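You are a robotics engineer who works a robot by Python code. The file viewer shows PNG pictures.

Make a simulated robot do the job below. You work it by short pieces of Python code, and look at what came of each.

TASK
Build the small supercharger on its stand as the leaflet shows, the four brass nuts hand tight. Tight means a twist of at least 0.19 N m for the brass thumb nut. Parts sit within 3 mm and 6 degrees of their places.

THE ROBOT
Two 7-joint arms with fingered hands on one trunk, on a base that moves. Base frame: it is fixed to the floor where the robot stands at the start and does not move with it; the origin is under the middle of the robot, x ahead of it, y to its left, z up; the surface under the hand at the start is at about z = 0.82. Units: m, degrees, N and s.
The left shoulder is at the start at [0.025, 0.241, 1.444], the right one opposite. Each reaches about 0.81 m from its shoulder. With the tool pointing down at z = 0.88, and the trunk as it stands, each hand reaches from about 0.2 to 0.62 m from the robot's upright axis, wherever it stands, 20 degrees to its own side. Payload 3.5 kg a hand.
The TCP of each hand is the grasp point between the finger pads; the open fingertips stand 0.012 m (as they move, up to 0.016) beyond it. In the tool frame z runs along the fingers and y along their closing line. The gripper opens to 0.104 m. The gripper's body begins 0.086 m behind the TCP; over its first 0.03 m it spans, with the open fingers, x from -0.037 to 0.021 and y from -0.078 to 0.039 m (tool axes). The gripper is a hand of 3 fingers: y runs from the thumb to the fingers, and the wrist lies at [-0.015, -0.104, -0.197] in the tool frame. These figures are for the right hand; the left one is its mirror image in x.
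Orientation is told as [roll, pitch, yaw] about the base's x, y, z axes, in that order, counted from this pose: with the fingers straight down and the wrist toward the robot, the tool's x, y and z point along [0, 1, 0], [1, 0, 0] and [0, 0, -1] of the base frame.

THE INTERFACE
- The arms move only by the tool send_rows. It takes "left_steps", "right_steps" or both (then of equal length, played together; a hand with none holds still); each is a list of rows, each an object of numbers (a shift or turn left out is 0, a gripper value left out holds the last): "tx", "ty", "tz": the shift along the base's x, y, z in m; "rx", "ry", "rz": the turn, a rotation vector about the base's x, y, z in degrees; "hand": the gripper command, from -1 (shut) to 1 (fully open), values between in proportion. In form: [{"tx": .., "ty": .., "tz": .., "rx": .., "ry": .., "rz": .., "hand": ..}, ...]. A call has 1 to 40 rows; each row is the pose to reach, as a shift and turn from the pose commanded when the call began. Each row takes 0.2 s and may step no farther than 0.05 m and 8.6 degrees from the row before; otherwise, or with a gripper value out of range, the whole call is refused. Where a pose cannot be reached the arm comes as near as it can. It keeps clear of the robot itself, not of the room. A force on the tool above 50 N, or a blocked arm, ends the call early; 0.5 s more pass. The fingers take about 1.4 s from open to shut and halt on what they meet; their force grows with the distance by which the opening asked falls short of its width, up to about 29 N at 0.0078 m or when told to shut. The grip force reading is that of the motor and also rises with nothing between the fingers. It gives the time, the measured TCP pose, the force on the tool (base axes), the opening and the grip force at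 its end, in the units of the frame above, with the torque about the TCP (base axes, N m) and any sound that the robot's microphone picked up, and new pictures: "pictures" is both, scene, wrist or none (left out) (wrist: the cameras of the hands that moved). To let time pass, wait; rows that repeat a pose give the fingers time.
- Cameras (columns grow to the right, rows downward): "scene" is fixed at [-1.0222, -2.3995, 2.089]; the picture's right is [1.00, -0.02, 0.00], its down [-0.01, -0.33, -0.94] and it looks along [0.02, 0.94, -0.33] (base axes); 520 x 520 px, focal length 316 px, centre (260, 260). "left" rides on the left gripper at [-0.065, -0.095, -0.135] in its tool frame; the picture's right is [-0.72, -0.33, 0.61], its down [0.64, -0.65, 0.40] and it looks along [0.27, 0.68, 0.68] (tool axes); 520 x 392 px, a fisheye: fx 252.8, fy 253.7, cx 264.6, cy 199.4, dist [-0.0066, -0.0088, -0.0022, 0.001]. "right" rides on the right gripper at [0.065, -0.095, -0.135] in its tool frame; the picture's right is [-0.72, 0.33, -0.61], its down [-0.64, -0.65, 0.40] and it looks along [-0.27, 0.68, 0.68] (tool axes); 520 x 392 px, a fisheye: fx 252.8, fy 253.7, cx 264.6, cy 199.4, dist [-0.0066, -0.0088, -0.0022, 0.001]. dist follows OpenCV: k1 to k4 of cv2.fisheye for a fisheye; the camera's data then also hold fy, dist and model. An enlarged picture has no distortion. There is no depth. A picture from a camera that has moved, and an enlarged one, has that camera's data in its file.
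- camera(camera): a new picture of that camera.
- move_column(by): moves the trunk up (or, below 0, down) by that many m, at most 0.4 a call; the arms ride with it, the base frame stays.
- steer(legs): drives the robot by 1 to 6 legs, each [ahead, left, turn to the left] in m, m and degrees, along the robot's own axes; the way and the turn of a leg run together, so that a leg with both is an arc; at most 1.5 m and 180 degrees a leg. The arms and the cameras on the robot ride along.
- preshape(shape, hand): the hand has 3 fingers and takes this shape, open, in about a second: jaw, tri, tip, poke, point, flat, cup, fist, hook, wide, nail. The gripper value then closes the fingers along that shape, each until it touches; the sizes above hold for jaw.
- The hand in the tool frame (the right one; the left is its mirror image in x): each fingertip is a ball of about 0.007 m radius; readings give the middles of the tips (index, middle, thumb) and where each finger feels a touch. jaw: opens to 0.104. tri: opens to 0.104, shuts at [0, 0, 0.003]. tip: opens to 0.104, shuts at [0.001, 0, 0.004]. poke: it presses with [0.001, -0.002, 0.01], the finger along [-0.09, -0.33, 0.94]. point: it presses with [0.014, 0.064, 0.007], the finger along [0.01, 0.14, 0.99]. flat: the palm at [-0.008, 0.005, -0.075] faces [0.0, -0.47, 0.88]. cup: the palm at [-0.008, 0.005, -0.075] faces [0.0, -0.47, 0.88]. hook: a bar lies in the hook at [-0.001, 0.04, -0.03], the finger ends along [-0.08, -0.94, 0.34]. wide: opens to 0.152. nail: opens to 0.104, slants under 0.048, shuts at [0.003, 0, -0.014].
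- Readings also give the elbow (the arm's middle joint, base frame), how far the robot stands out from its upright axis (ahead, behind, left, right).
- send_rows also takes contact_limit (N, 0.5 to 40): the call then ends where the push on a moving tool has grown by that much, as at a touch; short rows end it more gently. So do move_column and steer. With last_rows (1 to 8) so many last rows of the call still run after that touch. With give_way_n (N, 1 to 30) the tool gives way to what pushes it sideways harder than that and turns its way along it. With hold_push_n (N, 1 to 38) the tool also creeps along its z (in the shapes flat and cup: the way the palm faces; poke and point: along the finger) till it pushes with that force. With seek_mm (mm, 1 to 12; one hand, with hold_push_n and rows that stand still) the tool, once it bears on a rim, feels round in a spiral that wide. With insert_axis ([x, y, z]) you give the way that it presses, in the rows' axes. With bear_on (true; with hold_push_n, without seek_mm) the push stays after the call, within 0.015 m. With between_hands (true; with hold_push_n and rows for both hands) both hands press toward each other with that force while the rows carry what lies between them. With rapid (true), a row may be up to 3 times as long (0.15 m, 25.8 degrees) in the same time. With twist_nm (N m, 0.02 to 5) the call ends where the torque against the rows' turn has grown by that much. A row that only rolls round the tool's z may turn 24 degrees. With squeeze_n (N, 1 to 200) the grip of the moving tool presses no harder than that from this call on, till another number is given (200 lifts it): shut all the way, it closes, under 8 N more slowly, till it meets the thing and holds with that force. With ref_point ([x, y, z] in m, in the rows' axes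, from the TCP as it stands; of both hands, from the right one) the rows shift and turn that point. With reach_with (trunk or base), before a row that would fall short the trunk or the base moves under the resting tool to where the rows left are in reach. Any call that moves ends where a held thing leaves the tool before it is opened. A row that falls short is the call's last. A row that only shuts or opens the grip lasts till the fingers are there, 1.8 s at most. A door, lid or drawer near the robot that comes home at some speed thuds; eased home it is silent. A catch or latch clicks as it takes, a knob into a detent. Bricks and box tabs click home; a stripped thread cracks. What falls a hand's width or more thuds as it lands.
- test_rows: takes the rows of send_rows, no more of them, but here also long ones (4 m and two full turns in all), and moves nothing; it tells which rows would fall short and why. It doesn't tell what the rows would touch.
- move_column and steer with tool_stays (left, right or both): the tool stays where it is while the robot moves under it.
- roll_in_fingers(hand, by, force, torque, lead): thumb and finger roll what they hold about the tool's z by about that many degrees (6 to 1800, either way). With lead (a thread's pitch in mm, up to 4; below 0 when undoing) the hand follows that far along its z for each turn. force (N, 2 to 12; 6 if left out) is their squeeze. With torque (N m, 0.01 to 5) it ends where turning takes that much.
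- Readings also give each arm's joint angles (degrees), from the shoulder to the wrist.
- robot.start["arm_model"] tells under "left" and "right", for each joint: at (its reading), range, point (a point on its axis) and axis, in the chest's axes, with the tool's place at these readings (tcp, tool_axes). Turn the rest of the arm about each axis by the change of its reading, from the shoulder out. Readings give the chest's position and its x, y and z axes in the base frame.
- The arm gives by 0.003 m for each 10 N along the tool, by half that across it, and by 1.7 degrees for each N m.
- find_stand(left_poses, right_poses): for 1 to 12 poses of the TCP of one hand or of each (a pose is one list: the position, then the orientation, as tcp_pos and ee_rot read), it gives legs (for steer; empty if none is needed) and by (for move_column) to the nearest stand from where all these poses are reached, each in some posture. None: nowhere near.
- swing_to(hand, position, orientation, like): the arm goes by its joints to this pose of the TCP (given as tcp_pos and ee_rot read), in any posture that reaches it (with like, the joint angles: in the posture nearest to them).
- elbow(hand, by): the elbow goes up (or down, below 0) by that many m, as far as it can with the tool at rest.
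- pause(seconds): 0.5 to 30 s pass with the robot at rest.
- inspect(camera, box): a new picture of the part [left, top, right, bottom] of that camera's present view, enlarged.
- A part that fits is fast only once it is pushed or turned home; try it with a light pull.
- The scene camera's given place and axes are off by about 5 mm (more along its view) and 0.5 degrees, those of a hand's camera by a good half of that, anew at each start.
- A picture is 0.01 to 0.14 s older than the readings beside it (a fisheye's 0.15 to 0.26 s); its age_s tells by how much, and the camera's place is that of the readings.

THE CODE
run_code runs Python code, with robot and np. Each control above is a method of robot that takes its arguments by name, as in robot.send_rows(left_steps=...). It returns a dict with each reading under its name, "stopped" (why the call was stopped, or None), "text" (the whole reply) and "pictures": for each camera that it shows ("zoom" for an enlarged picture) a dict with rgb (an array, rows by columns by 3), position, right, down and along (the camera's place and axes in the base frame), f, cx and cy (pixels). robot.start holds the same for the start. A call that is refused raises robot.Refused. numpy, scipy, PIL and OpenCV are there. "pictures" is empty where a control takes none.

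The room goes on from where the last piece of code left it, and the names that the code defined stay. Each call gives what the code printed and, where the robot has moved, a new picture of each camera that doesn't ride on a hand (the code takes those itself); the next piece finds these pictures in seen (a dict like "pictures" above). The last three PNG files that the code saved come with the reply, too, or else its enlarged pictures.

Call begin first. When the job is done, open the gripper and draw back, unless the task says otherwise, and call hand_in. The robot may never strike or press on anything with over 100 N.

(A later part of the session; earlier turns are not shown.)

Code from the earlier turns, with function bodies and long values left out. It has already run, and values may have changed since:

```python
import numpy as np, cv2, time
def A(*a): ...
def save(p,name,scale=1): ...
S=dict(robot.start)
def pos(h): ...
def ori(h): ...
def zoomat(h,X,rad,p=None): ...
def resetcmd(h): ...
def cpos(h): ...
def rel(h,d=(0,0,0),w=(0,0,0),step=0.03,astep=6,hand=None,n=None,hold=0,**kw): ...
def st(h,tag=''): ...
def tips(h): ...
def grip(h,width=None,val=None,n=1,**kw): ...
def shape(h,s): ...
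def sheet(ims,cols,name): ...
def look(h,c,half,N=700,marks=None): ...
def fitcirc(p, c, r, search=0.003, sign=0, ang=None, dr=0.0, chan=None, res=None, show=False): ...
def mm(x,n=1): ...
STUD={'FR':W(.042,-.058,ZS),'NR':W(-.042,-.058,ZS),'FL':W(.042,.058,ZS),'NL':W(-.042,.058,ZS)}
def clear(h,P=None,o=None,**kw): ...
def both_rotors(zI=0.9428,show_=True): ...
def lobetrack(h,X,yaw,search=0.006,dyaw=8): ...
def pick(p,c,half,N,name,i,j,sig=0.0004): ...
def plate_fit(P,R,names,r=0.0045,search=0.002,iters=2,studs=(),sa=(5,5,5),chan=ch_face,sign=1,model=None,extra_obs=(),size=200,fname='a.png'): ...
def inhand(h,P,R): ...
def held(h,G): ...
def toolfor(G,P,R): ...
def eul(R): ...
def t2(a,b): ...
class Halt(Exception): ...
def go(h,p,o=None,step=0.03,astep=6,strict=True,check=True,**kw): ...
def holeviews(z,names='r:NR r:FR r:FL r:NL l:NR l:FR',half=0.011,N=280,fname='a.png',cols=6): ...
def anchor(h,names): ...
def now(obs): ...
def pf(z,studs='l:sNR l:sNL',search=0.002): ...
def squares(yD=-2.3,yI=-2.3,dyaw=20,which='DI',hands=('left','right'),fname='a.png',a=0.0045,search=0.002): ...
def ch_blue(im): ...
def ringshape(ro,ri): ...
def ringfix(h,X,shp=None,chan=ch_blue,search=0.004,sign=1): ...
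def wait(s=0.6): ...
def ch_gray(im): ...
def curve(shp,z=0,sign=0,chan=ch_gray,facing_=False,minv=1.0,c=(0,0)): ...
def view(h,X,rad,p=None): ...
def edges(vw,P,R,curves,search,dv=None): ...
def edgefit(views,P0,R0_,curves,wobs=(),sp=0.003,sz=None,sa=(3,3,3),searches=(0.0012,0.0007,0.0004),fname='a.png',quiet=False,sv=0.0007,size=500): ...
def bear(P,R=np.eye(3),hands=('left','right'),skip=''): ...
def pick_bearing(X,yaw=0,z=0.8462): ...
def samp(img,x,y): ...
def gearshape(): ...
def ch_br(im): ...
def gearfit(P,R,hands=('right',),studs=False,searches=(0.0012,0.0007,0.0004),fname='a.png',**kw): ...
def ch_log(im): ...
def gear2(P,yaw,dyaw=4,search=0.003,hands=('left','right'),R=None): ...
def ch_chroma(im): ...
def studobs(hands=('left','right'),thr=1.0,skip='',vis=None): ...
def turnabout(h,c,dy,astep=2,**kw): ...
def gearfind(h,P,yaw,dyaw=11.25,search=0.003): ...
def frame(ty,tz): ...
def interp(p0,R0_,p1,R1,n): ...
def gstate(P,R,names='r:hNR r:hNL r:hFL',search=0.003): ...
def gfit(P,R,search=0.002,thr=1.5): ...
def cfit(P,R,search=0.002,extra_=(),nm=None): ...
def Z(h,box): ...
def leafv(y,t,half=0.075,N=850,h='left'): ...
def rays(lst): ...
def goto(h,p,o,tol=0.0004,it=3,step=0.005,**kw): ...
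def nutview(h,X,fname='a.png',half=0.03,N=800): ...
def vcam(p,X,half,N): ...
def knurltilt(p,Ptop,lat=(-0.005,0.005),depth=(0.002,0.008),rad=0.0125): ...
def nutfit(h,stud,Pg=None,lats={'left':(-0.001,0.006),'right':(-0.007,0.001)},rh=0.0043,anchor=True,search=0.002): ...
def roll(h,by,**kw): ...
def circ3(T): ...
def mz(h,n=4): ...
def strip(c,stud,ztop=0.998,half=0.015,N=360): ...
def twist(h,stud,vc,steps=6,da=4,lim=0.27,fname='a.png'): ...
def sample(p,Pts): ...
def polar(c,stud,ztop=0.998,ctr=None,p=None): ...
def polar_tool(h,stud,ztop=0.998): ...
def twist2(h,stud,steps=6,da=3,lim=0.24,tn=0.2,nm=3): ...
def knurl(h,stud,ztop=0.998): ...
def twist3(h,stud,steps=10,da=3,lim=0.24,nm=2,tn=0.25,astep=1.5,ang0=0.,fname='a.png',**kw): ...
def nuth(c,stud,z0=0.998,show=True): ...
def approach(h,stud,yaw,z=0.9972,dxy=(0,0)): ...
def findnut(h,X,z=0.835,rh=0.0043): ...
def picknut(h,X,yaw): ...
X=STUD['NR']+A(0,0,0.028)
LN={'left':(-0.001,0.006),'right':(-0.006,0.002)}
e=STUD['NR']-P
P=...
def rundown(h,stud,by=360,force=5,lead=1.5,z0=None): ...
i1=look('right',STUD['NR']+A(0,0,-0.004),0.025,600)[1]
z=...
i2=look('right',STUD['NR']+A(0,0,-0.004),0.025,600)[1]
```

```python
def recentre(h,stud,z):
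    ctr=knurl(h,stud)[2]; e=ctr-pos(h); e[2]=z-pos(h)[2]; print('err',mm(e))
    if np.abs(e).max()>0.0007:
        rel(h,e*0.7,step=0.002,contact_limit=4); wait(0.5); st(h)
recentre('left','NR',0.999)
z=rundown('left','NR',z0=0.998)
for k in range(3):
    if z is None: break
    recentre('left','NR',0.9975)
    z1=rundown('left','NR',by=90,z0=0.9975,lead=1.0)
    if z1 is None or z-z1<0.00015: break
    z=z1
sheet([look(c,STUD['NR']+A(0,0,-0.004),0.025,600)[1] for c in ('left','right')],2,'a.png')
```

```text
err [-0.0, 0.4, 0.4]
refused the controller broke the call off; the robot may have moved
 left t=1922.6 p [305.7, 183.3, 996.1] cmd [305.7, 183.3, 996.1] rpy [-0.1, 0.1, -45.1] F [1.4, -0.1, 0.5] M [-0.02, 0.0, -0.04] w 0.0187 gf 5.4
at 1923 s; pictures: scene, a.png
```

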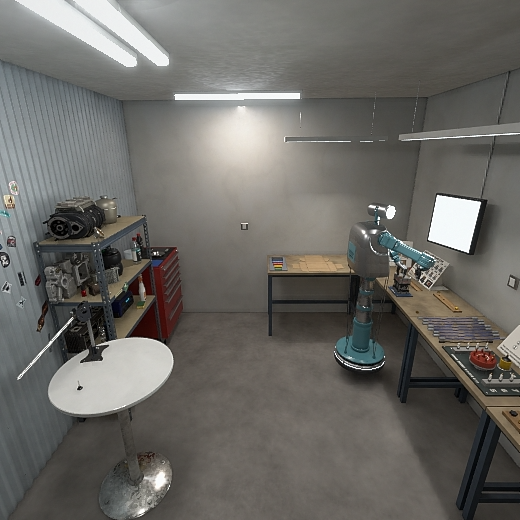

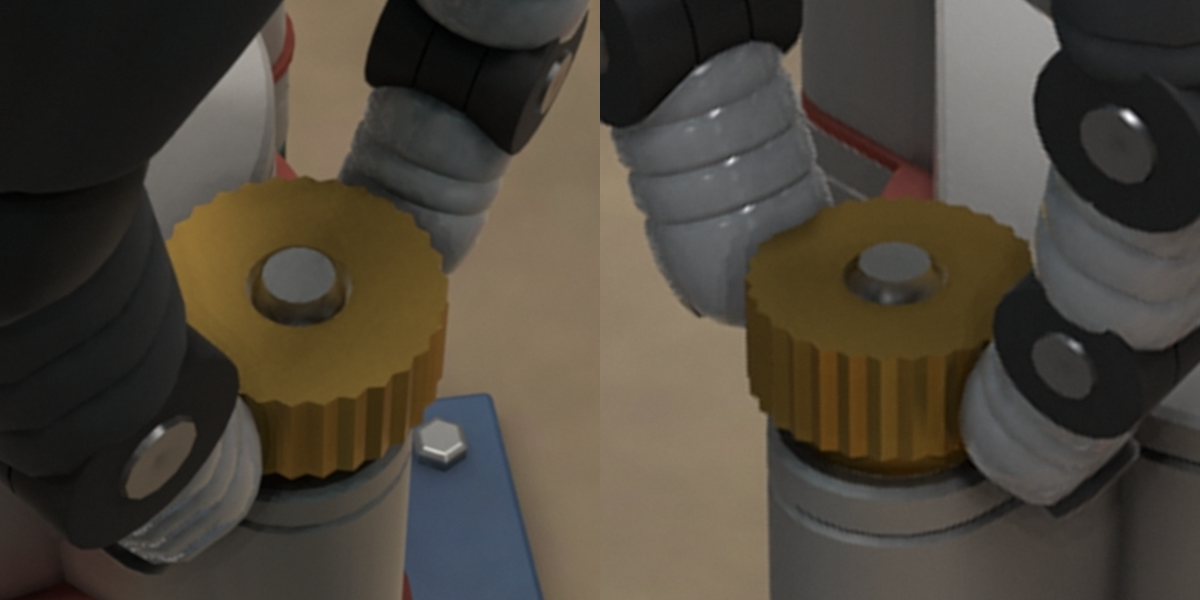

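```python
grip('left',0.034,n=3); wait(0.5); print('nut top',nuth('left','NR',0.998)[0])
rel('left',[0,0,0.05],step=0.01,contact_limit=5); st('left')
print(clear('left'))
```

```text
nut top 0.9988499999999997
 left t=1930.7 p [304.5, 185.0, 1047.4] cmd [305.1, 184.1, 1046.8] rpy [-0.1, 0.1, -45.1] F [0.3, -0.2, 0.4] M [0.01, -0.01, -0.02] w 0.0328 gf 0.0 
[(36, 'fing', 'shaft'), (45, 'fing', 'NR'), (51, 'thumb', 'NR')]
at 1931 s; pictures: scene, 4642_zoom.png
```

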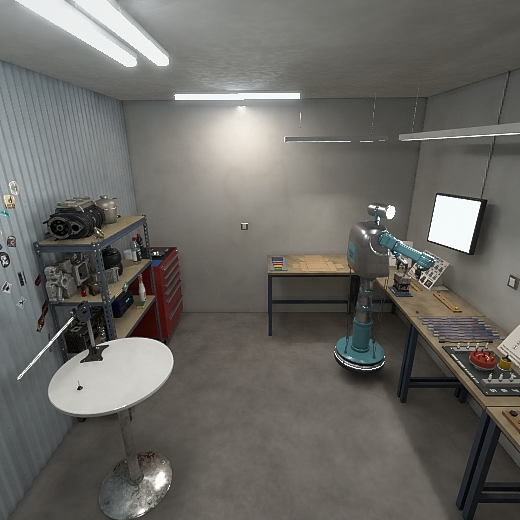

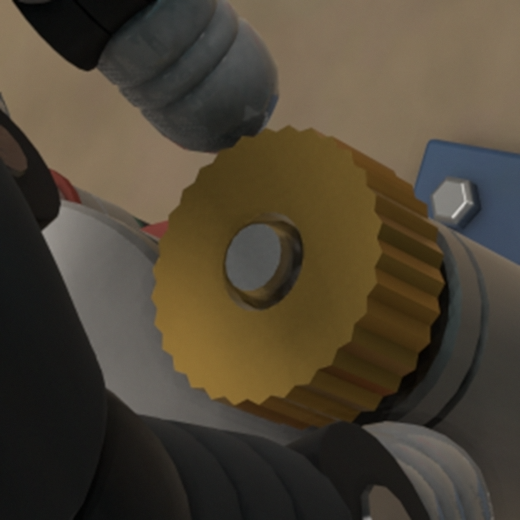

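```python
shape('left','tri'); grip('left',0.036,squeeze_n=8)
approach('left','NR',-35)
grip('left',val=-1,n=4,squeeze_n=8); wait(0.5); st('left'); tips('left')
print(twist3('left','NR',steps=10,da=6,astep=3,lim=0.2,nm=1))
print('nut top',nuth('left','NR',0.998)[0])
save(look('right',STUD['NR']+A(0,0,-0.004),0.04,700)[1],'b.png')
```

```text
off [1.7, -1.1, -0.7]
 left t=1942.1 p [306.4, 183.0, 997.3] cmd [305.3, 183.9, 997.2] rpy [-0.1, 0.2, -34.8] F [-0.3, 0.4, -0.5] M [0.0, 0.03, 0.06] w 0.036 gf 0.1 
 left t=1945.4 p [306.3, 182.9, 997.3] cmd [305.3, 183.9, 997.2] rpy [-0.1, 0.2, -34.8] F [-0.2, -0.1, -0.2] M [-0.02, 0.02, -0.01] w 0.0158 gf 8.0 
   tips [[-9.0, 12.7, 4.4], [8.0, 13.5, 4.4], [-0.2, -19.6, 2.7]]
yaw -40.6 nut -4.1 (a4) M 0.025 F [-0.1 -0.3  0.1] off [1.2, -1.0, -0.7] r [16.9 17.3 17.1] z [992.9 993.1 993.8] gf 7.6 
yaw -46.7 nut -10.3 (a4) M 0.015 F [-0.1 -0.4  0.1] off [0.9, -1.1, -0.6] r [16.8 17.1 17. ] z [993.  993.2 993.9] gf 7.9 
yaw -52.7 nut -15.5 (a3) M 0.049 F [-0.2 -0.6 -0.3] off [0.8, -1.3, -0.5] r [17.  17.1 16.9] z [992.2 993.3 994. ] gf 7.4 
yaw -59.0 nut -21.1 (a3) M 0.029 F [-0.5 -0.8 -0.2] off [0.7, -1.2, -0.6] r [16.8 17.1 17. ] z [992.1 993.2 993.9] gf 7.8 
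yaw -64.8 nut -26.2 (a3) M 0.033 F [-0.1 -2.5  0.6] off [0.9, -0.8, -0.7] r [16.4 17.6 17.3] z [992.1 993.7 993.8] gf 8.3 
yaw -70.7 nut -31.6 (a2) M 0.029 F [-0.7 -3.2  0.1] off [0.3, -0.0, -0.3] r [16.4 16.7 18.1] z [994.2 994.1 994.7] gf 8.1 
yaw -76.7 nut -31.4 (a0) M 0.039 F [ 0.1 -1.  -0.2] off [0.6, -0.6, -0.7] r [17.  17.3 18.5] z [993.1 994.2 994.5] gf 7.5 
yaw -82.8 nut -34.7 (a1) M 0.082 F [-0.1 -1.9  0. ] off [1.4, -0.5, -0.7] r [16.5 17.7 18. ] z [993.4 994.3 994.8] gf 8.6 
yaw -88.8 nut -40.2 (a1) M 0.042 F [ 0.5 -3.  -0.1] off [1.2, -0.8, -0.9] r [16.7 17.8 17.6] z [993.1 994.  993.6] gf 7.7 
yaw -95.0 nut -44.7 (a2) M 0.058 F [ 0.6 -3.6 -0.1] off [0.7, -0.8, -0.5] r [16.8 17.5 17.6] z [993.5 994.4 994.2] gf 7.9 
(np.float64(-44.681210586610234), np.float64(0.08233563437435519))
nut top 0.9985499999999997
at 1966 s; pictures: scene, a.png, b.png
```

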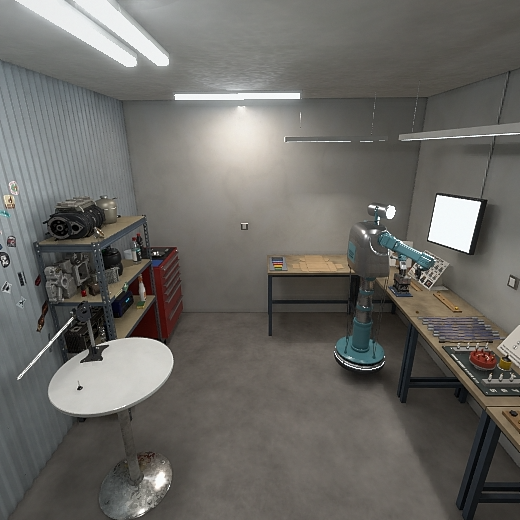

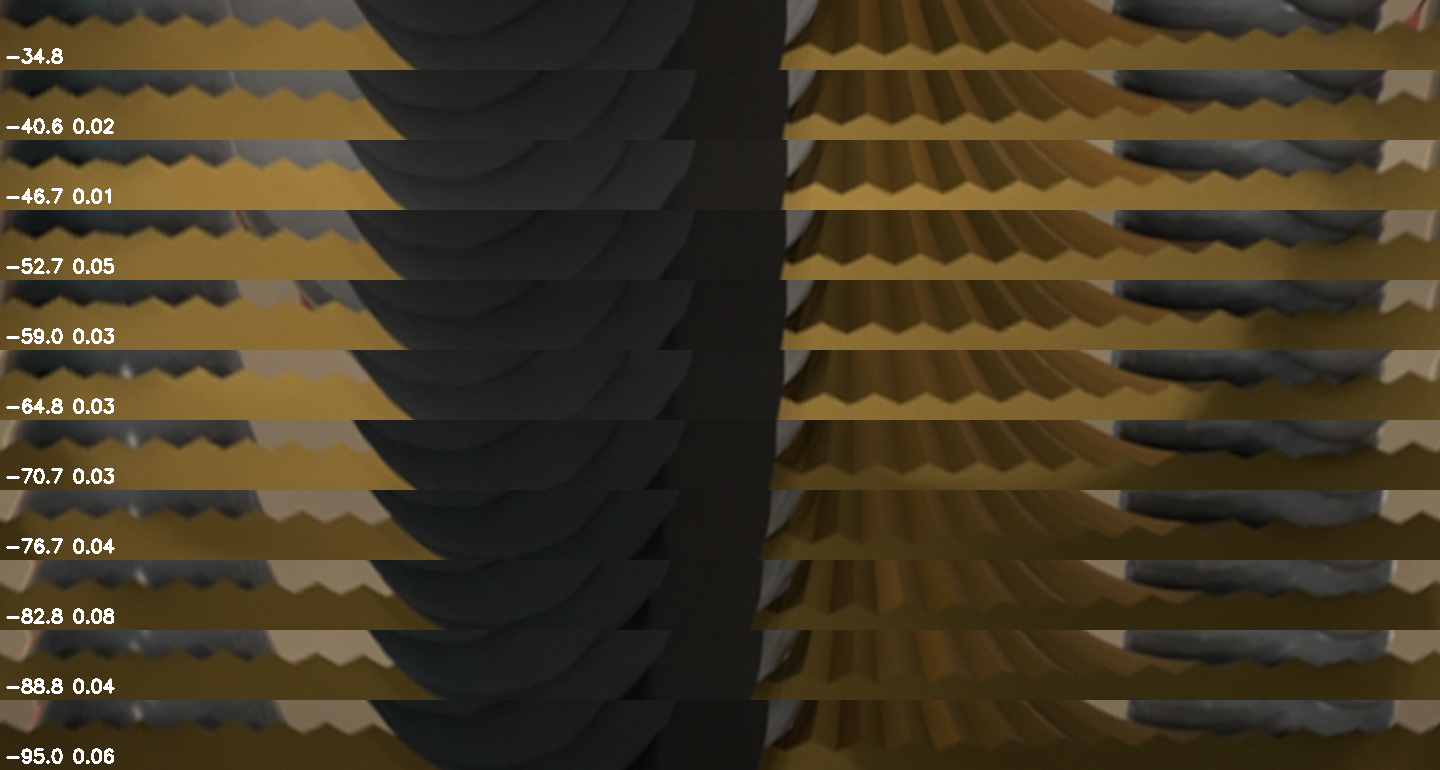

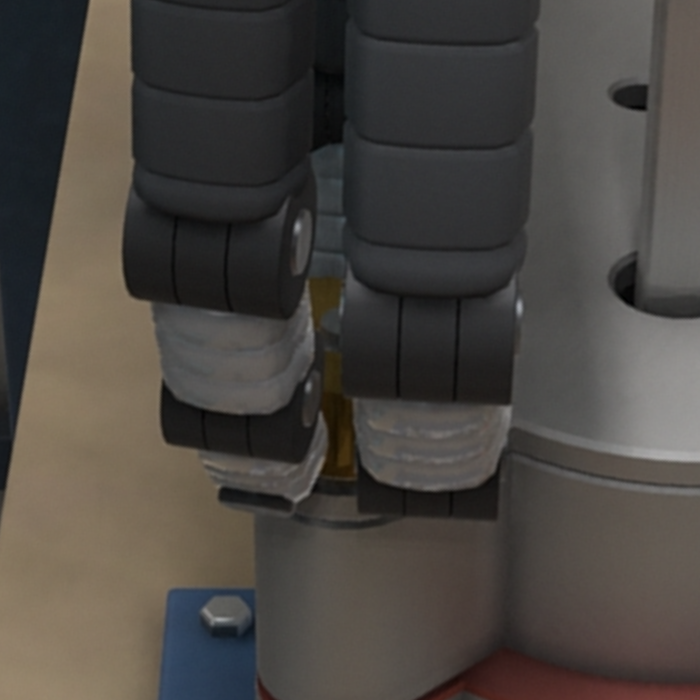

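```python
def knurl(h,stud,ztop=0.998):
    X=STUD[stud].copy(); X[2]=ztop
    p=zoomat(h,X,0.018)
    r=fitcirc(p,STUD[stud],0.003,search=0.003); ctr=r[0].copy(); ctr[2]=ztop
    yaw=S[h+'_ee_rot'][2]
    a=np.arange(0,360,0.25); th=np.radians(a+yaw); rr=np.arange(0.0140,0.0105,-0.00005)
    im=sample(p,ctr+np.stack([rr[:,None]*np.cos(th),rr[:,None]*np.sin(th),0*rr[:,None]*th],-1))
    lo,hi=(55,85) if h=='left' else (275,305)
    sel=(a>=lo)&(a<hi); f=im[:,sel].astype(float); y=(f[...,0]-f[...,2])/(f.sum(-1)+1)
    g=(y>0.245).sum(0).astype(float); g=g-np.polyval(np.polyfit(a[sel],g,1),a[sel])
    z=(g*np.exp(1j*36*np.radians(a[sel]+yaw))).mean()
    return np.degrees(np.angle(z))/36,abs(z),ctr,im
def stroke(h,stud,y0,sq,steps=10,da=6,lim=0.25,nm=1,z=0.9972,**kw):
    grip(h,0.036,n=3,squeeze_n=sq)
    go(h,A(*STUD[stud][:2],z+0.001),[0,0,y0+3],astep=6,contact_limit=5)
    rel(h,[0,0,0],[0,0,-3],astep=1.5); wait(0.5)
    recentre(h,stud,z)
    grip(h,val=-1,n=4,squeeze_n=sq); wait(0.5)
    r=twist3(h,stud,steps=steps,da=da,astep=da/2,lim=lim,nm=nm,**kw); print(r,'nut top',round(nuth(h,stud,0.9975)[0]*1000,2)); return r
r=stroke('left','NR',-35,10)
if r[1]<0.15: r=stroke('left','NR',-35,12,fname='b.png')
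```

```text
err [0.5, -1.2, -0.8]
 left t=1976.2 p [304.2, 182.7, 996.9] cmd [304.9, 183.2, 997.6] rpy [-0.2, 0.2, -35.1] F [-0.3, -0.1, -0.2] M [0.01, -0.03, -0.01] w 0.0349 gf 0.0 
yaw -40.9 nut -2.5 (a2) M 0.048 F [-0.7 -2.6  0.1] off [-1.2, -0.8, -1.0] r [16.2 16.2 18. ] z [993.8 993.3 994.2] gf 10.1 
yaw -47.0 nut -9.2 (a2) M 0.075 F [-2.6 -2.7  0.1] off [-0.9, -0.9, -1.1] r [16.5 16.6 17.5] z [993.7 993.3 994. ] gf 9.9 
yaw -52.8 nut -15.9 (a2) M 0.065 F [-1.2 -2.7  0.4] off [-2.1, -0.6, -1.2] r [16.3 15.5 17.8] z [993.6 993.2 994. ] gf 9.9 
yaw -59.1 nut -22.4 (a1) M 0.069 F [-2.9 -0.8  0.1] off [-2.1, -1.0, -1.3] r [17.  16.  17.2] z [993.5 993.  994. ] gf 9.9 
yaw -64.9 nut -27.5 (a2) M 0.062 F [-2.2 -2.4 -1.2] off [-1.7, -1.1, -1.1] r [17.1 16.5 16.7] z [993.7 993.3 994.1] gf 10.2 
yaw -70.9 nut -33.4 (a2) M 0.045 F [-2.7 -1.1 -0.7] off [-1.5, -0.8, -1.0] r [17.7 16.6 16.7] z [992.  993.4 994.2] gf 9.8 
yaw -77.0 nut -38.4 (a2) M 0.064 F [-2.9 -0.7 -0.1] off [-2.1, -0.7, -1.2] r [17.7 16.3 17. ] z [992.7 993.2 994.1] gf 9.5 
yaw -82.7 nut -43.7 (a2) M 0.055 F [-3.4 -0.1  0.1] off [-1.6, -0.0, -1.2] r [17.  15.3 17.2] z [992.7 992.9 993.5] gf 10.5 
yaw -88.9 nut -49.3 (a2) M 0.087 F [-3.9  1.1 -0.3] off [-1.8, -0.2, -1.1] r [17.4 15.5 18.3] z [992.7 993.  993.8] gf 9.6 
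yaw -95.1 nut -55.2 (a2) M 0.106 F [-3.   1.4 -0.9] off [-2.2, -0.3, -1.1] r [17.9 15.7 18. ] z [992.8 993.  993.7] gf 9.7 
(np.float64(-55.19794508670296), np.float64(0.10596971706494399)) nut top 998.4
err [-1.8, 0.5, -1.6]
 left t=2007.3 p [305.2, 183.8, 997.1] cmd [303.6, 184.0, 997.2] rpy [0.0, -0.3, -35.3] F [-0.8, -0.7, -0.7] M [-0.02, 0.02, -0.03] w 0.0353 gf 0.1 
yaw -41.0 nut -1.2 (a2) M 0.069 F [ 2.1  0.  -0. ] off [0.5, 0.4, -0.3] r [16.3 18.1 15.6] z [993.8 993.8 994.5] gf 12.1 
yaw -46.9 nut -3.3 (a2) M 0.105 F [ 0.5 -0.2 -0.1] off [0.4, 0.1, -0.2] r [15.7 17.7 16.4] z [993.5 993.2 995.1] gf 11.9 
yaw -53.0 nut -9.2 (a2) M 0.095 F [-0.6 -0.2 -0. ] off [-0.2, -0.1, -0.5] r [15.9 16.2 17.1] z [993.3 994.6 993.9] gf 11.6 
yaw -58.8 nut -15.3 (a1) M 0.085 F [-0.4  0.2  0.1] off [-0.5, -0.0, -0.4] r [15.8 16.3 17.3] z [993.3 993.5 994.1] gf 12.3 
yaw -65.3 nut -14.0 (a1) M 0.014 F [-1.9 -0.4  0.3] off [-1.2, -0.7, -0.2] r [15.2 14.6 15. ] z [993.7 995.4 996. ] gf 12.1 
yaw -70.9 nut -15.7 (a1) M 0.075 F [-1.5 -0.5 -0.3] off [-1.9, -0.3, 0.2] r [14.5 13.8 14.9] z [994.8 995.9 995.8] gf 12.7 
yaw -76.8 nut -22.7 (a5) M 0.080 F [-5.8  0.6  0.7] off [-2.3, 0.2, 0.0] r [14.8 13.4 14.4] z [995.2 995.6 996.1] gf 12.4 
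yaw -82.9 nut -27.2 (a2) M 0.100 F [-5.6  2.5  0.4] off [-2.0, -0.0, -0.9] r [13.8 13.2 13.9] z [993.8 994.5 995.2] gf 11.5 
yaw -88.9 nut -25.2 (a3) M 0.068 F [-6.9  2.4 -0.1] off [-3.6, 1.0, -1.1] r [12.6 11.8 13.8] z [993.5 994.2 995. ] gf 12.0 
yaw -95.1 nut -24.6 (a2) M 0.128 F [-6.5  2.1 -0.1] off [-4.6, 2.0, -0.3] r [13.4 11.3 15.1] z [994.3 994.8 995.5] gf 11.4 
(np.float64(-24.588227594395875), np.float64(0.12837384093075296)) nut top 998.3
at 2031 s; pictures: scene, a.png, b.png
```

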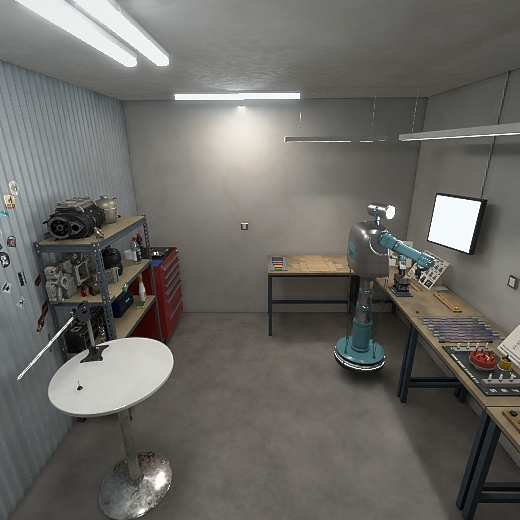

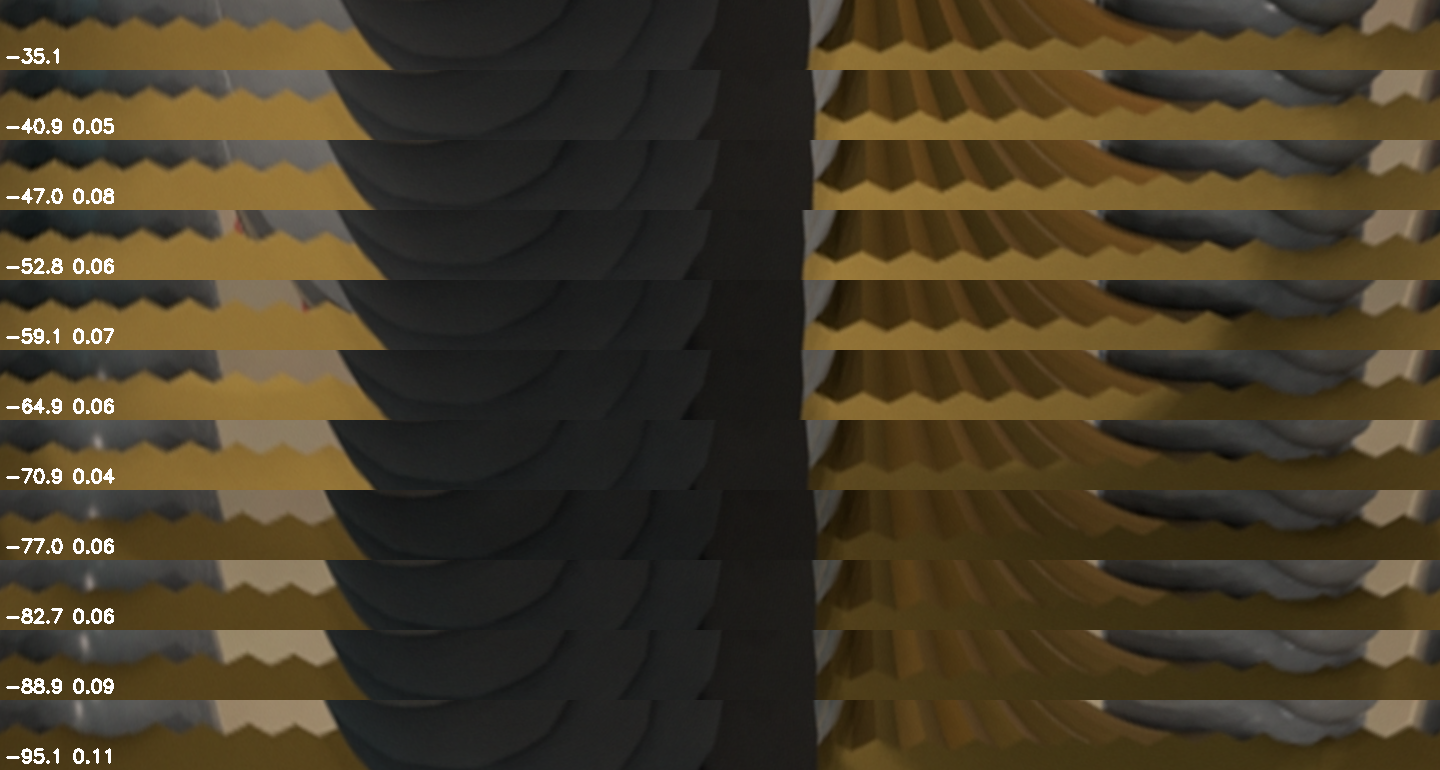

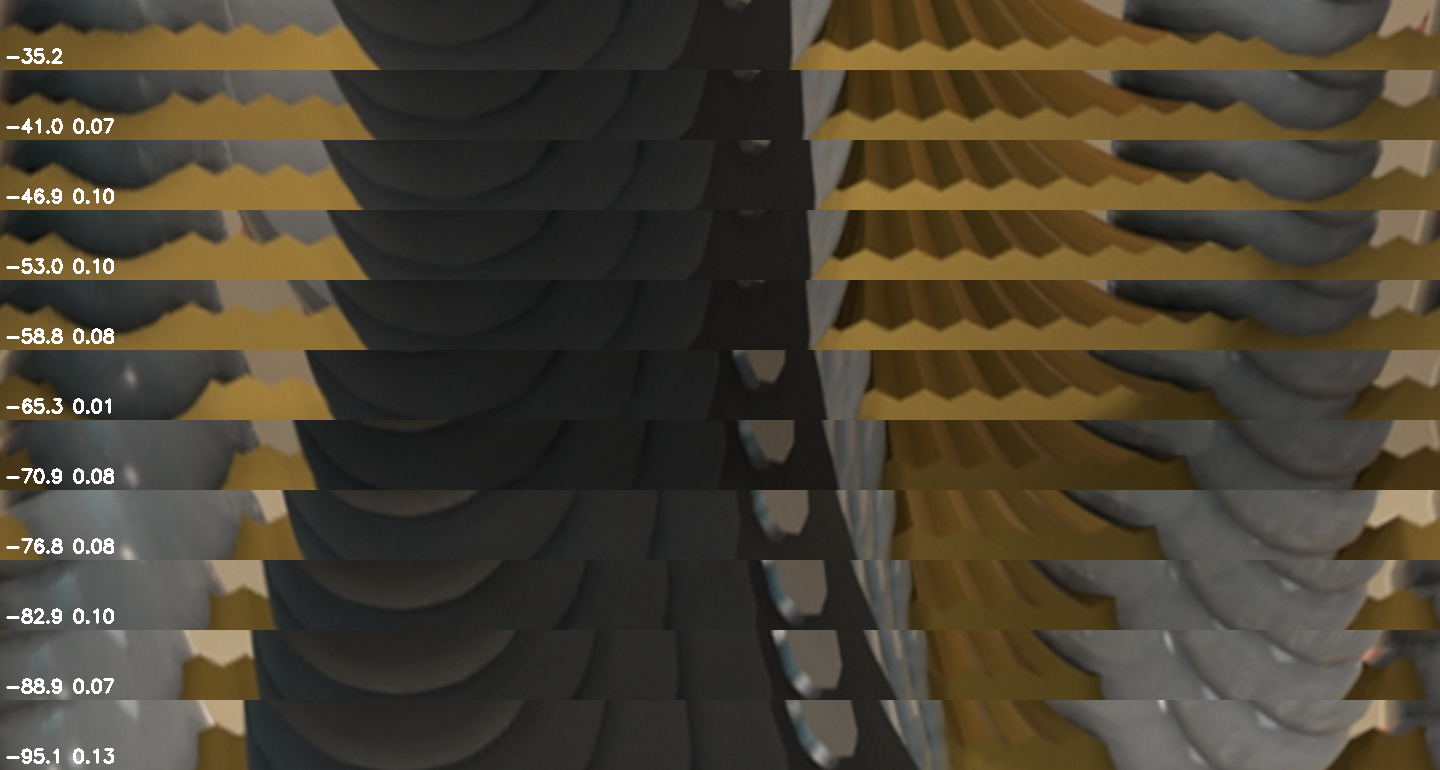

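```python
r=stroke('left','NR',-38,13,steps=13,da=4,z=0.9957,lim=0.30,tn=0.3)
save(look('right',STUD['NR']+A(0,0,-0.004),0.04,700)[1],'b.png')
```

```text
err [-0.2, -0.6, -0.9]
 left t=2041.5 p [305.5, 182.8, 995.0] cmd [304.6, 183.0, 996.0] rpy [0.2, 0.3, -38.4] F [0.6, 0.7, -0.1] M [0.04, -0.01, 0.0] w 0.0364 gf 0.0 
yaw -42.0 nut -1.8 (a3) M 0.054 F [-0.4 -0.4 -0.2] off [1.0, -1.1, -3.0] r [16.3 14.8 14.7] z [990.6 991.8 992.5] gf 12.9 
yaw -46.0 nut -1.9 (a2) M 0.067 F [-1.4 -0.9  0.6] off [0.9, -1.4, -2.5] r [14.7 15.  14.4] z [991.2 992.1 992.6] gf 13.1 
yaw -50.1 nut -5.2 (a2) M 0.132 F [-2.5 -0.6 -1. ] off [0.4, -1.3, -2.5] r [15.2 14.6 14.8] z [991.2 992.1 992.5] gf 13.5 
yaw -53.7 nut -9.1 (a1) M 0.140 F [-3.  -0.5 -0.7] off [1.1, -1.6, -2.5] r [15.5 15.3 14.8] z [991.2 992.1 992.6] gf 13.0 
yaw -58.2 nut -14.1 (a1) M 0.052 F [-3.  -0.5  0.2] off [1.2, -0.9, -2.5] r [13.9 15.5 14.3] z [991.9 991.2 994. ] gf 13.0 
yaw -62.3 nut -12.7 (a0) M -0.024 F [ 0.5  0.5 -0.1] off [2.3, 0.3, -2.9] r [13.4 16.1 15.6] z [989.6 991.  992. ] gf 8.8 
yaw -66.1 nut -16.8 (a0) M -0.025 F [2.1 0.6 0. ] off [1.7, 0.5, -3.0] r [12.4 14.4 14.7] z [991.1 992.1 991.6] gf 13.3 
yaw -70.1 nut -21.0 (a2) M 0.004 F [ 3.  -0.2 -0.1] off [2.2, 0.2, -2.9] r [14.3 14.9 14.6] z [990.8 992.3 992.4] gf 12.6 
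yaw -74.2 nut -25.6 (a5) M 0.045 F [3.  2.1 0.6] off [0.6, 0.3, -1.0] r [13.9 13.7 15.1] z [993.2 993.8 995.6] gf 12.9 
yaw -78.2 nut -29.5 (a4) M 0.083 F [0.5 2.4 0.9] off [1.3, -0.4, -1.0] r [13.  13.9 14.2] z [992.7 994.2 993.5] gf 13.1 
yaw -82.1 nut -35.4 (a2) M 0.102 F [0.4 3.  0.3] off [0.6, -0.2, -0.8] r [13.1 12.4 14.7] z [992.9 993.  993.7] gf 12.7 
yaw -85.9 nut -38.7 (a3) M 0.130 F [-0.6  0.3  0. ] off [0.6, -0.2, -0.7] r [13.1 12.4 14.7] z [993.1 993.1 993.7] gf 13.0 
yaw -89.9 nut -37.2 (a1) M 0.058 F [-2.8  1.2  0. ] off [-0.7, -0.5, -1.2] r [12.8 11.7 13.2] z [993.3 992.6 994.8] gf 12.5 
(np.float64(-37.152385303647776), np.float64(0.1396950475864999)) nut top 998.25
at 2072 s; pictures: scene, a.png, b.png
```

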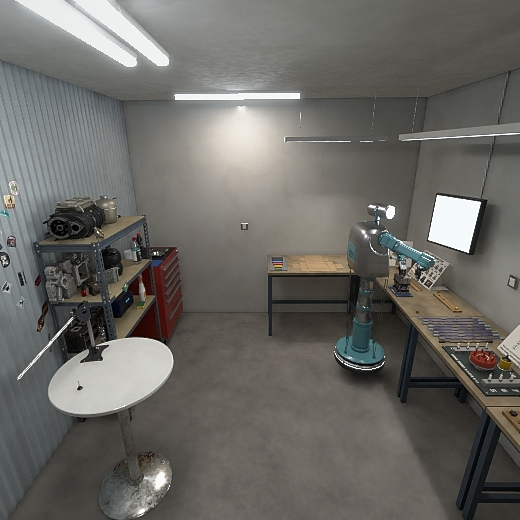

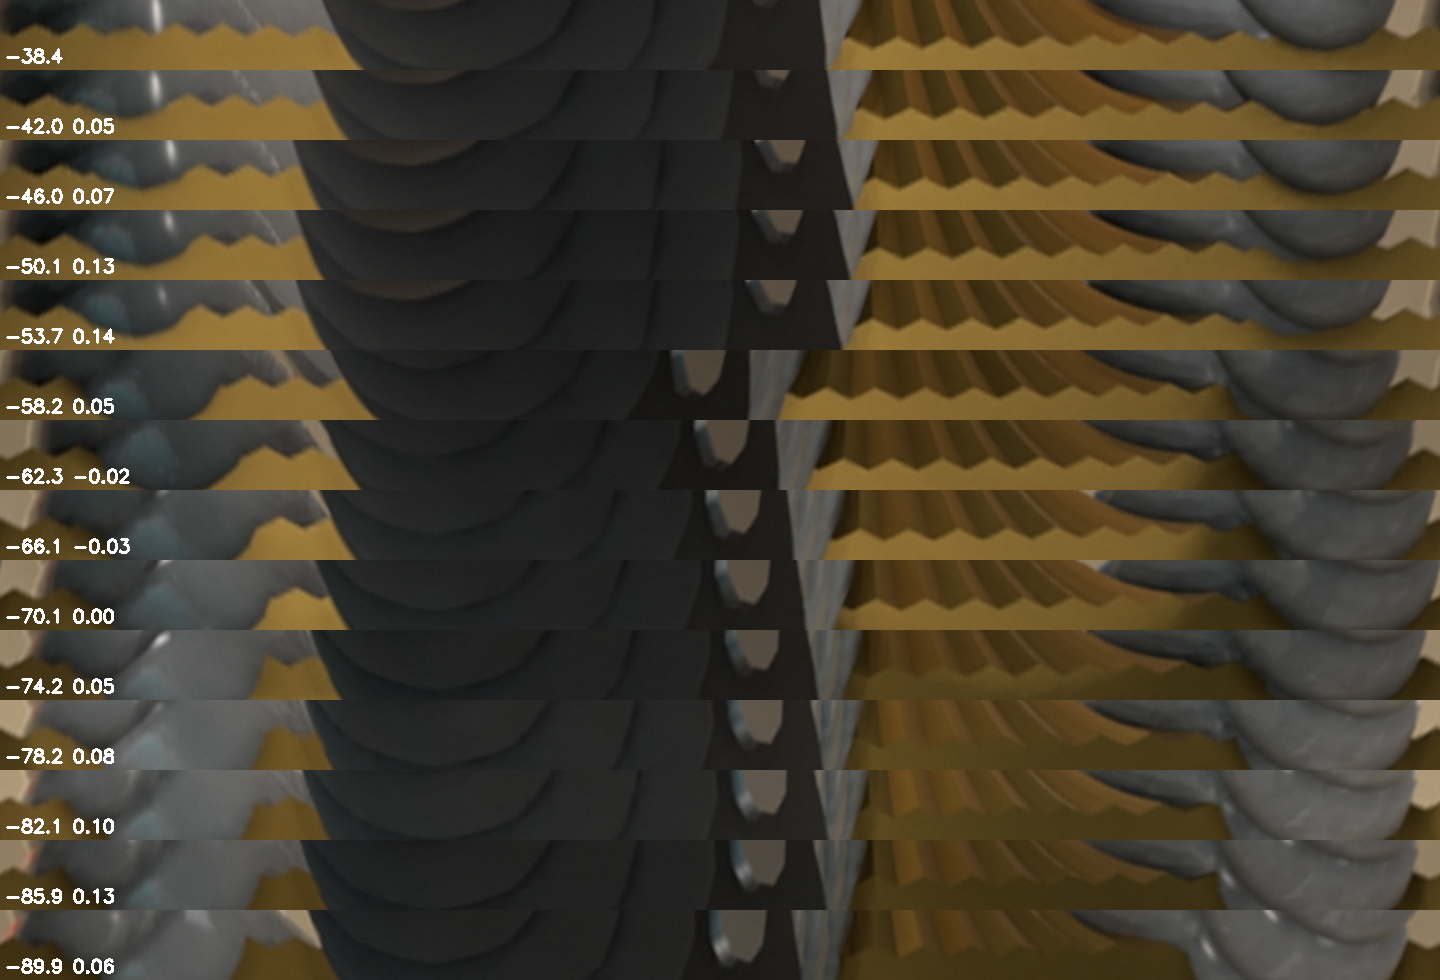

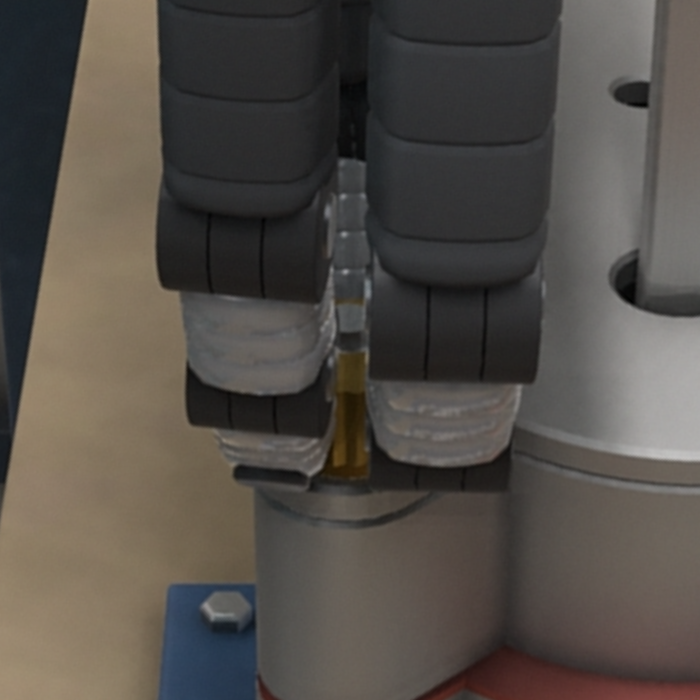

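```python
def nuth2(c,stud,z0=0.998,n=2):
    return round(float(np.mean([nuth(c,stud,z0)[0] for k in range(n)]))*1000,2)
def fast(h,stud,y0,sq=13,ang=45,z=0.9966,tn=0.33,astep=1.5,vc='right'):
    grip(h,0.036,n=3,squeeze_n=sq)
    go(h,A(*STUD[stud][:2],z+0.0005),[0,0,y0+3],astep=6,contact_limit=5)
    rel(h,[0,0,0],[0,0,-3],astep=1.5); wait(0.5)
    ctr=knurl(h,stud)[2]; e=ctr-pos(h); e[2]=z-pos(h)[2]
    if np.abs(e).max()>0.0008: rel(h,e*0.7,step=0.002,contact_limit=4); wait(0.5)
    h0=(nuth2(h,stud,0.9975),nuth2(vc,stud,0.9975))
    grip(h,val=-1,n=4,squeeze_n=sq); wait(0.5)
    rel(h,[0,0,0],[0,0,-ang],astep=astep,twist_nm=tn); stp=S['stopped']; M0=S[h+'_moment'][2]
    m,f=mz(h,3); ctr=knurl(h,stud)[2]
    T=pos(h)+np.array(S[h+'_fingertips'])@ori(h).T; rad=np.linalg.norm((T-ctr)[:,:2],axis=1)*1000
    Mn=m[2]+np.cross(pos(h)-ctr,f)[2]
    print('h before',h0,'| yaw %.1f M0 %.2f M %.3f'%(S[h+'_ee_rot'][2],M0,Mn),'F',np.round(f,1),'r',np.round(rad,1),'z',np.round(T[:,2]*1000,1),(stp or '')[:90])
    return Mn,stp
for k in range(4):
    Mn,stp=fast('left','NR',-35)
    if stp or Mn>0.28: break
save(look('right',STUD['NR']+A(0,0,-0.004),0.04,700)[1],'b.png')
```

```text
h before (998.35, 998.35) | yaw -80.1 M0 0.09 M 0.057 F [2.5 2.  0.7] r [13.4 14.5 12.9] z [991.  991.9 992.4] 
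h before (998.25, 998.3) | yaw -80.0 M0 0.19 M 0.144 F [ 5.9 -1.6  0.1] r [16.  13.9 17.9] z [993.3 993.  993.5] 
h before (998.25, 998.27) | yaw -80.2 M0 0.10 M 0.018 F [ 2.5 -1.1  0.5] r [15.6 16.1 15.9] z [992.6 993.2 994. ] 
h before (998.15, 998.25) | yaw -80.1 M0 0.08 M -0.000 F [ 0.8 -0.4  0.8] r [16.5 15.2 16.6] z [993.7 994.1 995.4]
at 2164 s; pictures: scene, b.png
```

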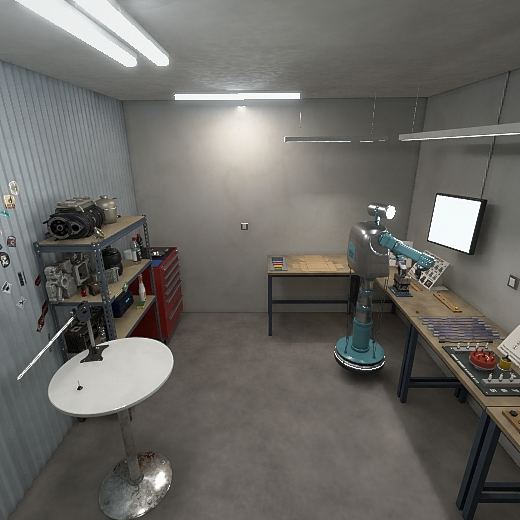

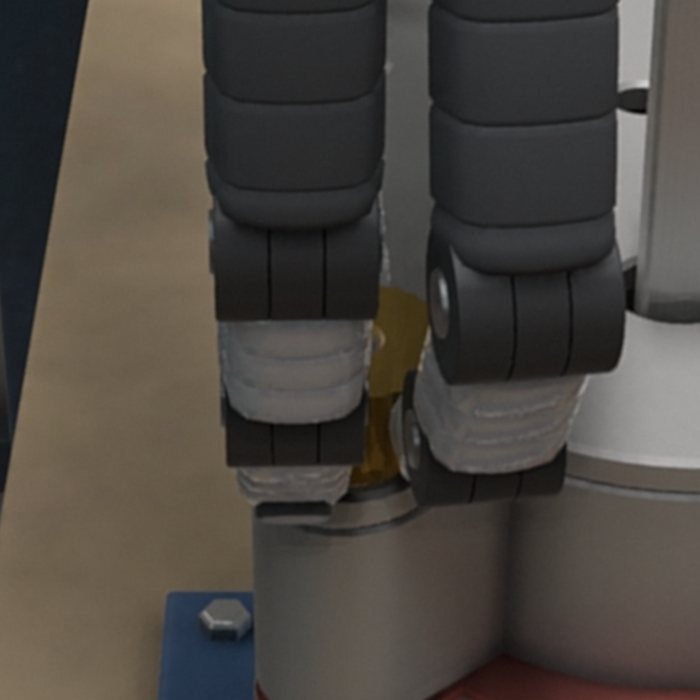

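```python
for k in range(3):
    Mn,stp=fast('left','NR',-35,sq=17,ang=55,astep=6,z=0.9968)
    if stp or Mn>0.28: break
grip('left',0.036,n=3); wait(0.5); print(nuth2('left','NR',0.9975))
save(look('left',STUD['NR']+A(0,0,-0.004),0.04,700)[1],'b.png')
```

```text
h before (998.2, 998.25) | yaw -82.3 M0 0.31 M 0.301 F [-3.  -1.1  0.4] r [16.4 14.7 17. ] z [993.8 994.2 995.3] stopped in row 10 (left hand): the torque grew by the amount asked; the commanded pose is 
998.15
at 2189 s; pictures: scene, b.png
```

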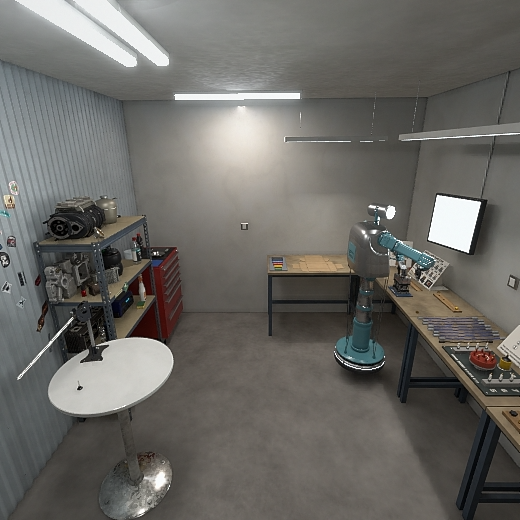

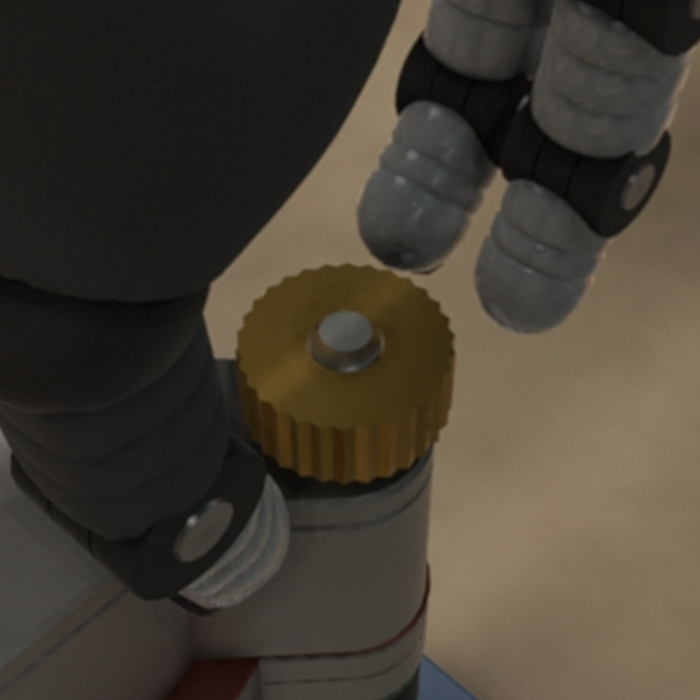

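```python
def phase(c,stud,ztop=0.9981,arc=None):
    X=STUD[stud].copy(); X[2]=ztop
    p=zoomat(c,X,0.018); r=fitcirc(p,STUD[stud],0.003,search=0.003); ctr=r[0].copy(); ctr[2]=ztop
    hd=np.array(p['position'])-ctr; a0=np.degrees(np.arctan2(hd[1],hd[0]))
    a=a0+180+np.arange(-30,30,0.25) if arc is None else np.arange(arc[0],arc[1],0.25)
    th=np.radians(a); rr=np.arange(0.0140,0.0105,-0.00005)
    im=sample(p,ctr+np.stack([rr[:,None]*np.cos(th),rr[:,None]*np.sin(th),0*rr[:,None]*th],-1))
    f=im.astype(float); y=(f[...,0]-f[...,2])/(f.sum(-1)+1); g=np.clip((y-0.15)/0.15,0,1).sum(0); g=g-np.polyval(np.polyfit(a,g,2),a)
    z=(g*np.exp(1j*36*th)).mean(); return round(np.degrees(np.angle(z))/36,2),round(abs(z),1)
def proof(h,stud,y0,vc,lim=0.34,sq=15,z=0.9966,steps=16):
    grip(h,0.036,n=3,squeeze_n=sq)
    go(h,A(*STUD[stud][:2],z+0.0005),[0,0,y0+3],astep=6,contact_limit=5)
    rel(h,[0,0,0],[0,0,-3],astep=1.5); wait(0.5); recentre(h,stud,z)
    p0=phase(vc,stud)
    grip(h,val=-1,n=4,squeeze_n=sq); wait(0.5)
    r=twist3(h,stud,steps=steps,da=3,lim=lim,nm=2,tn=0.3)
    m,f=mz(h,4); print('held',np.round(m,3),np.round(f,1),[l for l in S['text'].split('\n') if 'sound' in l or 'hear' in l])
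    grip(h,0.036,n=3); go(h,cpos(h),[0,0,y0],astep=6,contact_limit=5); wait(0.5)
    print('knurl phase before/after',p0,phase(vc,stud),'top',nuth2(h,stud,0.9975)); return r
proof('left','NR',-35,'right')
```

```text
err [-1.3, -0.2, 0.4]
 left t=2197.3 p [304.5, 183.7, 996.3] cmd [304.5, 183.5, 996.8] rpy [0.1, -0.2, -35.3] F [-0.3, 0.6, 0.0] M [0.03, -0.01, 0.01] w 0.0373 gf 0.0 
yaw -38.2 nut -0.4 (a2) M 0.017 F [0.1 0.3 0.1] off [1.5, 0.0, -1.8] r [16.9 16.6 16.9] z [992.3 992.1 992.9] gf 11.1 
yaw -41.2 nut -1.0 (a1) M 0.037 F [-0.1  0.2 -0.1] off [1.3, -0.0, -1.8] r [16.8 17.5 16.4] z [992.3 992.1 993.2] gf 10.8 
yaw -43.9 nut -1.6 (a1) M 0.100 F [ 0.1  0.  -0. ] off [0.7, -0.1, -1.8] r [16.4 16.9 16.8] z [992.3 992.1 993.2] gf 15.2 
yaw -46.8 nut -2.4 (a1) M 0.153 F [ 0.1 -0.2 -0. ] off [0.6, 0.0, -1.9] r [16.3 16.8 17. ] z [992.2 992.  993.1] gf 15.4 
yaw -49.9 nut -2.7 (a2) M 0.197 F [-2.1  0.9 -0.1] off [0.5, 0.1, -1.2] r [16.1 15.  16.4] z [992.8 992.9 993.7] gf 15.1 
yaw -52.8 nut -3.4 (a1) M 0.224 F [-0.3  0.6  0.1] off [0.9, 0.5, -1.2] r [16.4 15.3 16.8] z [992.4 992.8 994.9] gf 15.3 
yaw -56.3 nut -2.7 (a1) M 0.008 F [4.1 1.6 0.2] off [2.4, 1.4, -2.0] r [15.9 15.4 16.8] z [992.  993.4 993.9] gf 14.9 
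yaw -59.3 nut -2.3 (a1) M -0.130 F [5.5 3.4 0.2] off [2.9, 1.2, -0.7] r [15.9 15.8 15.9] z [992.9 994.7 994.4] gf 14.9 
yaw -62.3 nut -0.7 (a0) M -0.108 F [7.7 3.1 0.2] off [2.9, 1.8, -0.5] r [15.2 15.7 16.6] z [993.2 994.9 994.1] gf 15.5 
yaw -65.5 nut -2.5 (a1) M -0.096 F [7.5 3.4 0.6] off [4.1, 2.2, -0.5] r [14.8 16.7 16.7] z [993.1 994.9 995.5] gf 14.8 
yaw -68.0 nut -4.2 (a1) M -0.099 F [ 7.4  3.6 -0.1] off [4.3, 2.5, -0.3] r [14.9 16.7 17.9] z [993.8 995.1 995.6] gf 15.0 
yaw -71.3 nut -4.1 (a0) M -0.028 F [8.2 2.6 0.4] off [5.2, 1.8, -1.3] r [15.6 17.2 17.3] z [992.5 994.1 993.8] gf 14.9 
yaw -74.2 nut -5.7 (a1) M 0.052 F [6.3 3.  0.4] off [4.7, 1.4, -1.2] r [15.7 18.1 17.2] z [992.7 993.5 993.8] gf 14.6 
yaw -77.0 nut -5.9 (a1) M 0.096 F [6.9 0.7 0.3] off [5.1, 1.1, -0.2] r [15.8 17.7 17.1] z [993.7 994.2 994.8] gf 15.3 
yaw -79.6 nut -6.6 (a1) M 0.138 F [ 6.8  1.1 -0.3] off [4.5, 0.5, -0.2] r [16.1 17.2 16.6] z [994.5 994.2 994.4] gf 15.3 
yaw -82.9 nut -11.6 (a1) M 0.111 F [5.6 0.1 1. ] off [2.9, 0.5, 0.3] r [14.6 13.4 15.5] z [994.5 995.6 995.5] gf 15.0 
held [ 0.    -0.005  0.067] [6.1 0.  1.3] []
knurl phase before/after (np.float64(-3.01), np.float64(0.6)) (np.float64(-3.33), np.float64(0.5)) top 998.15
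at 2253 s; pictures: scene, a.png
```

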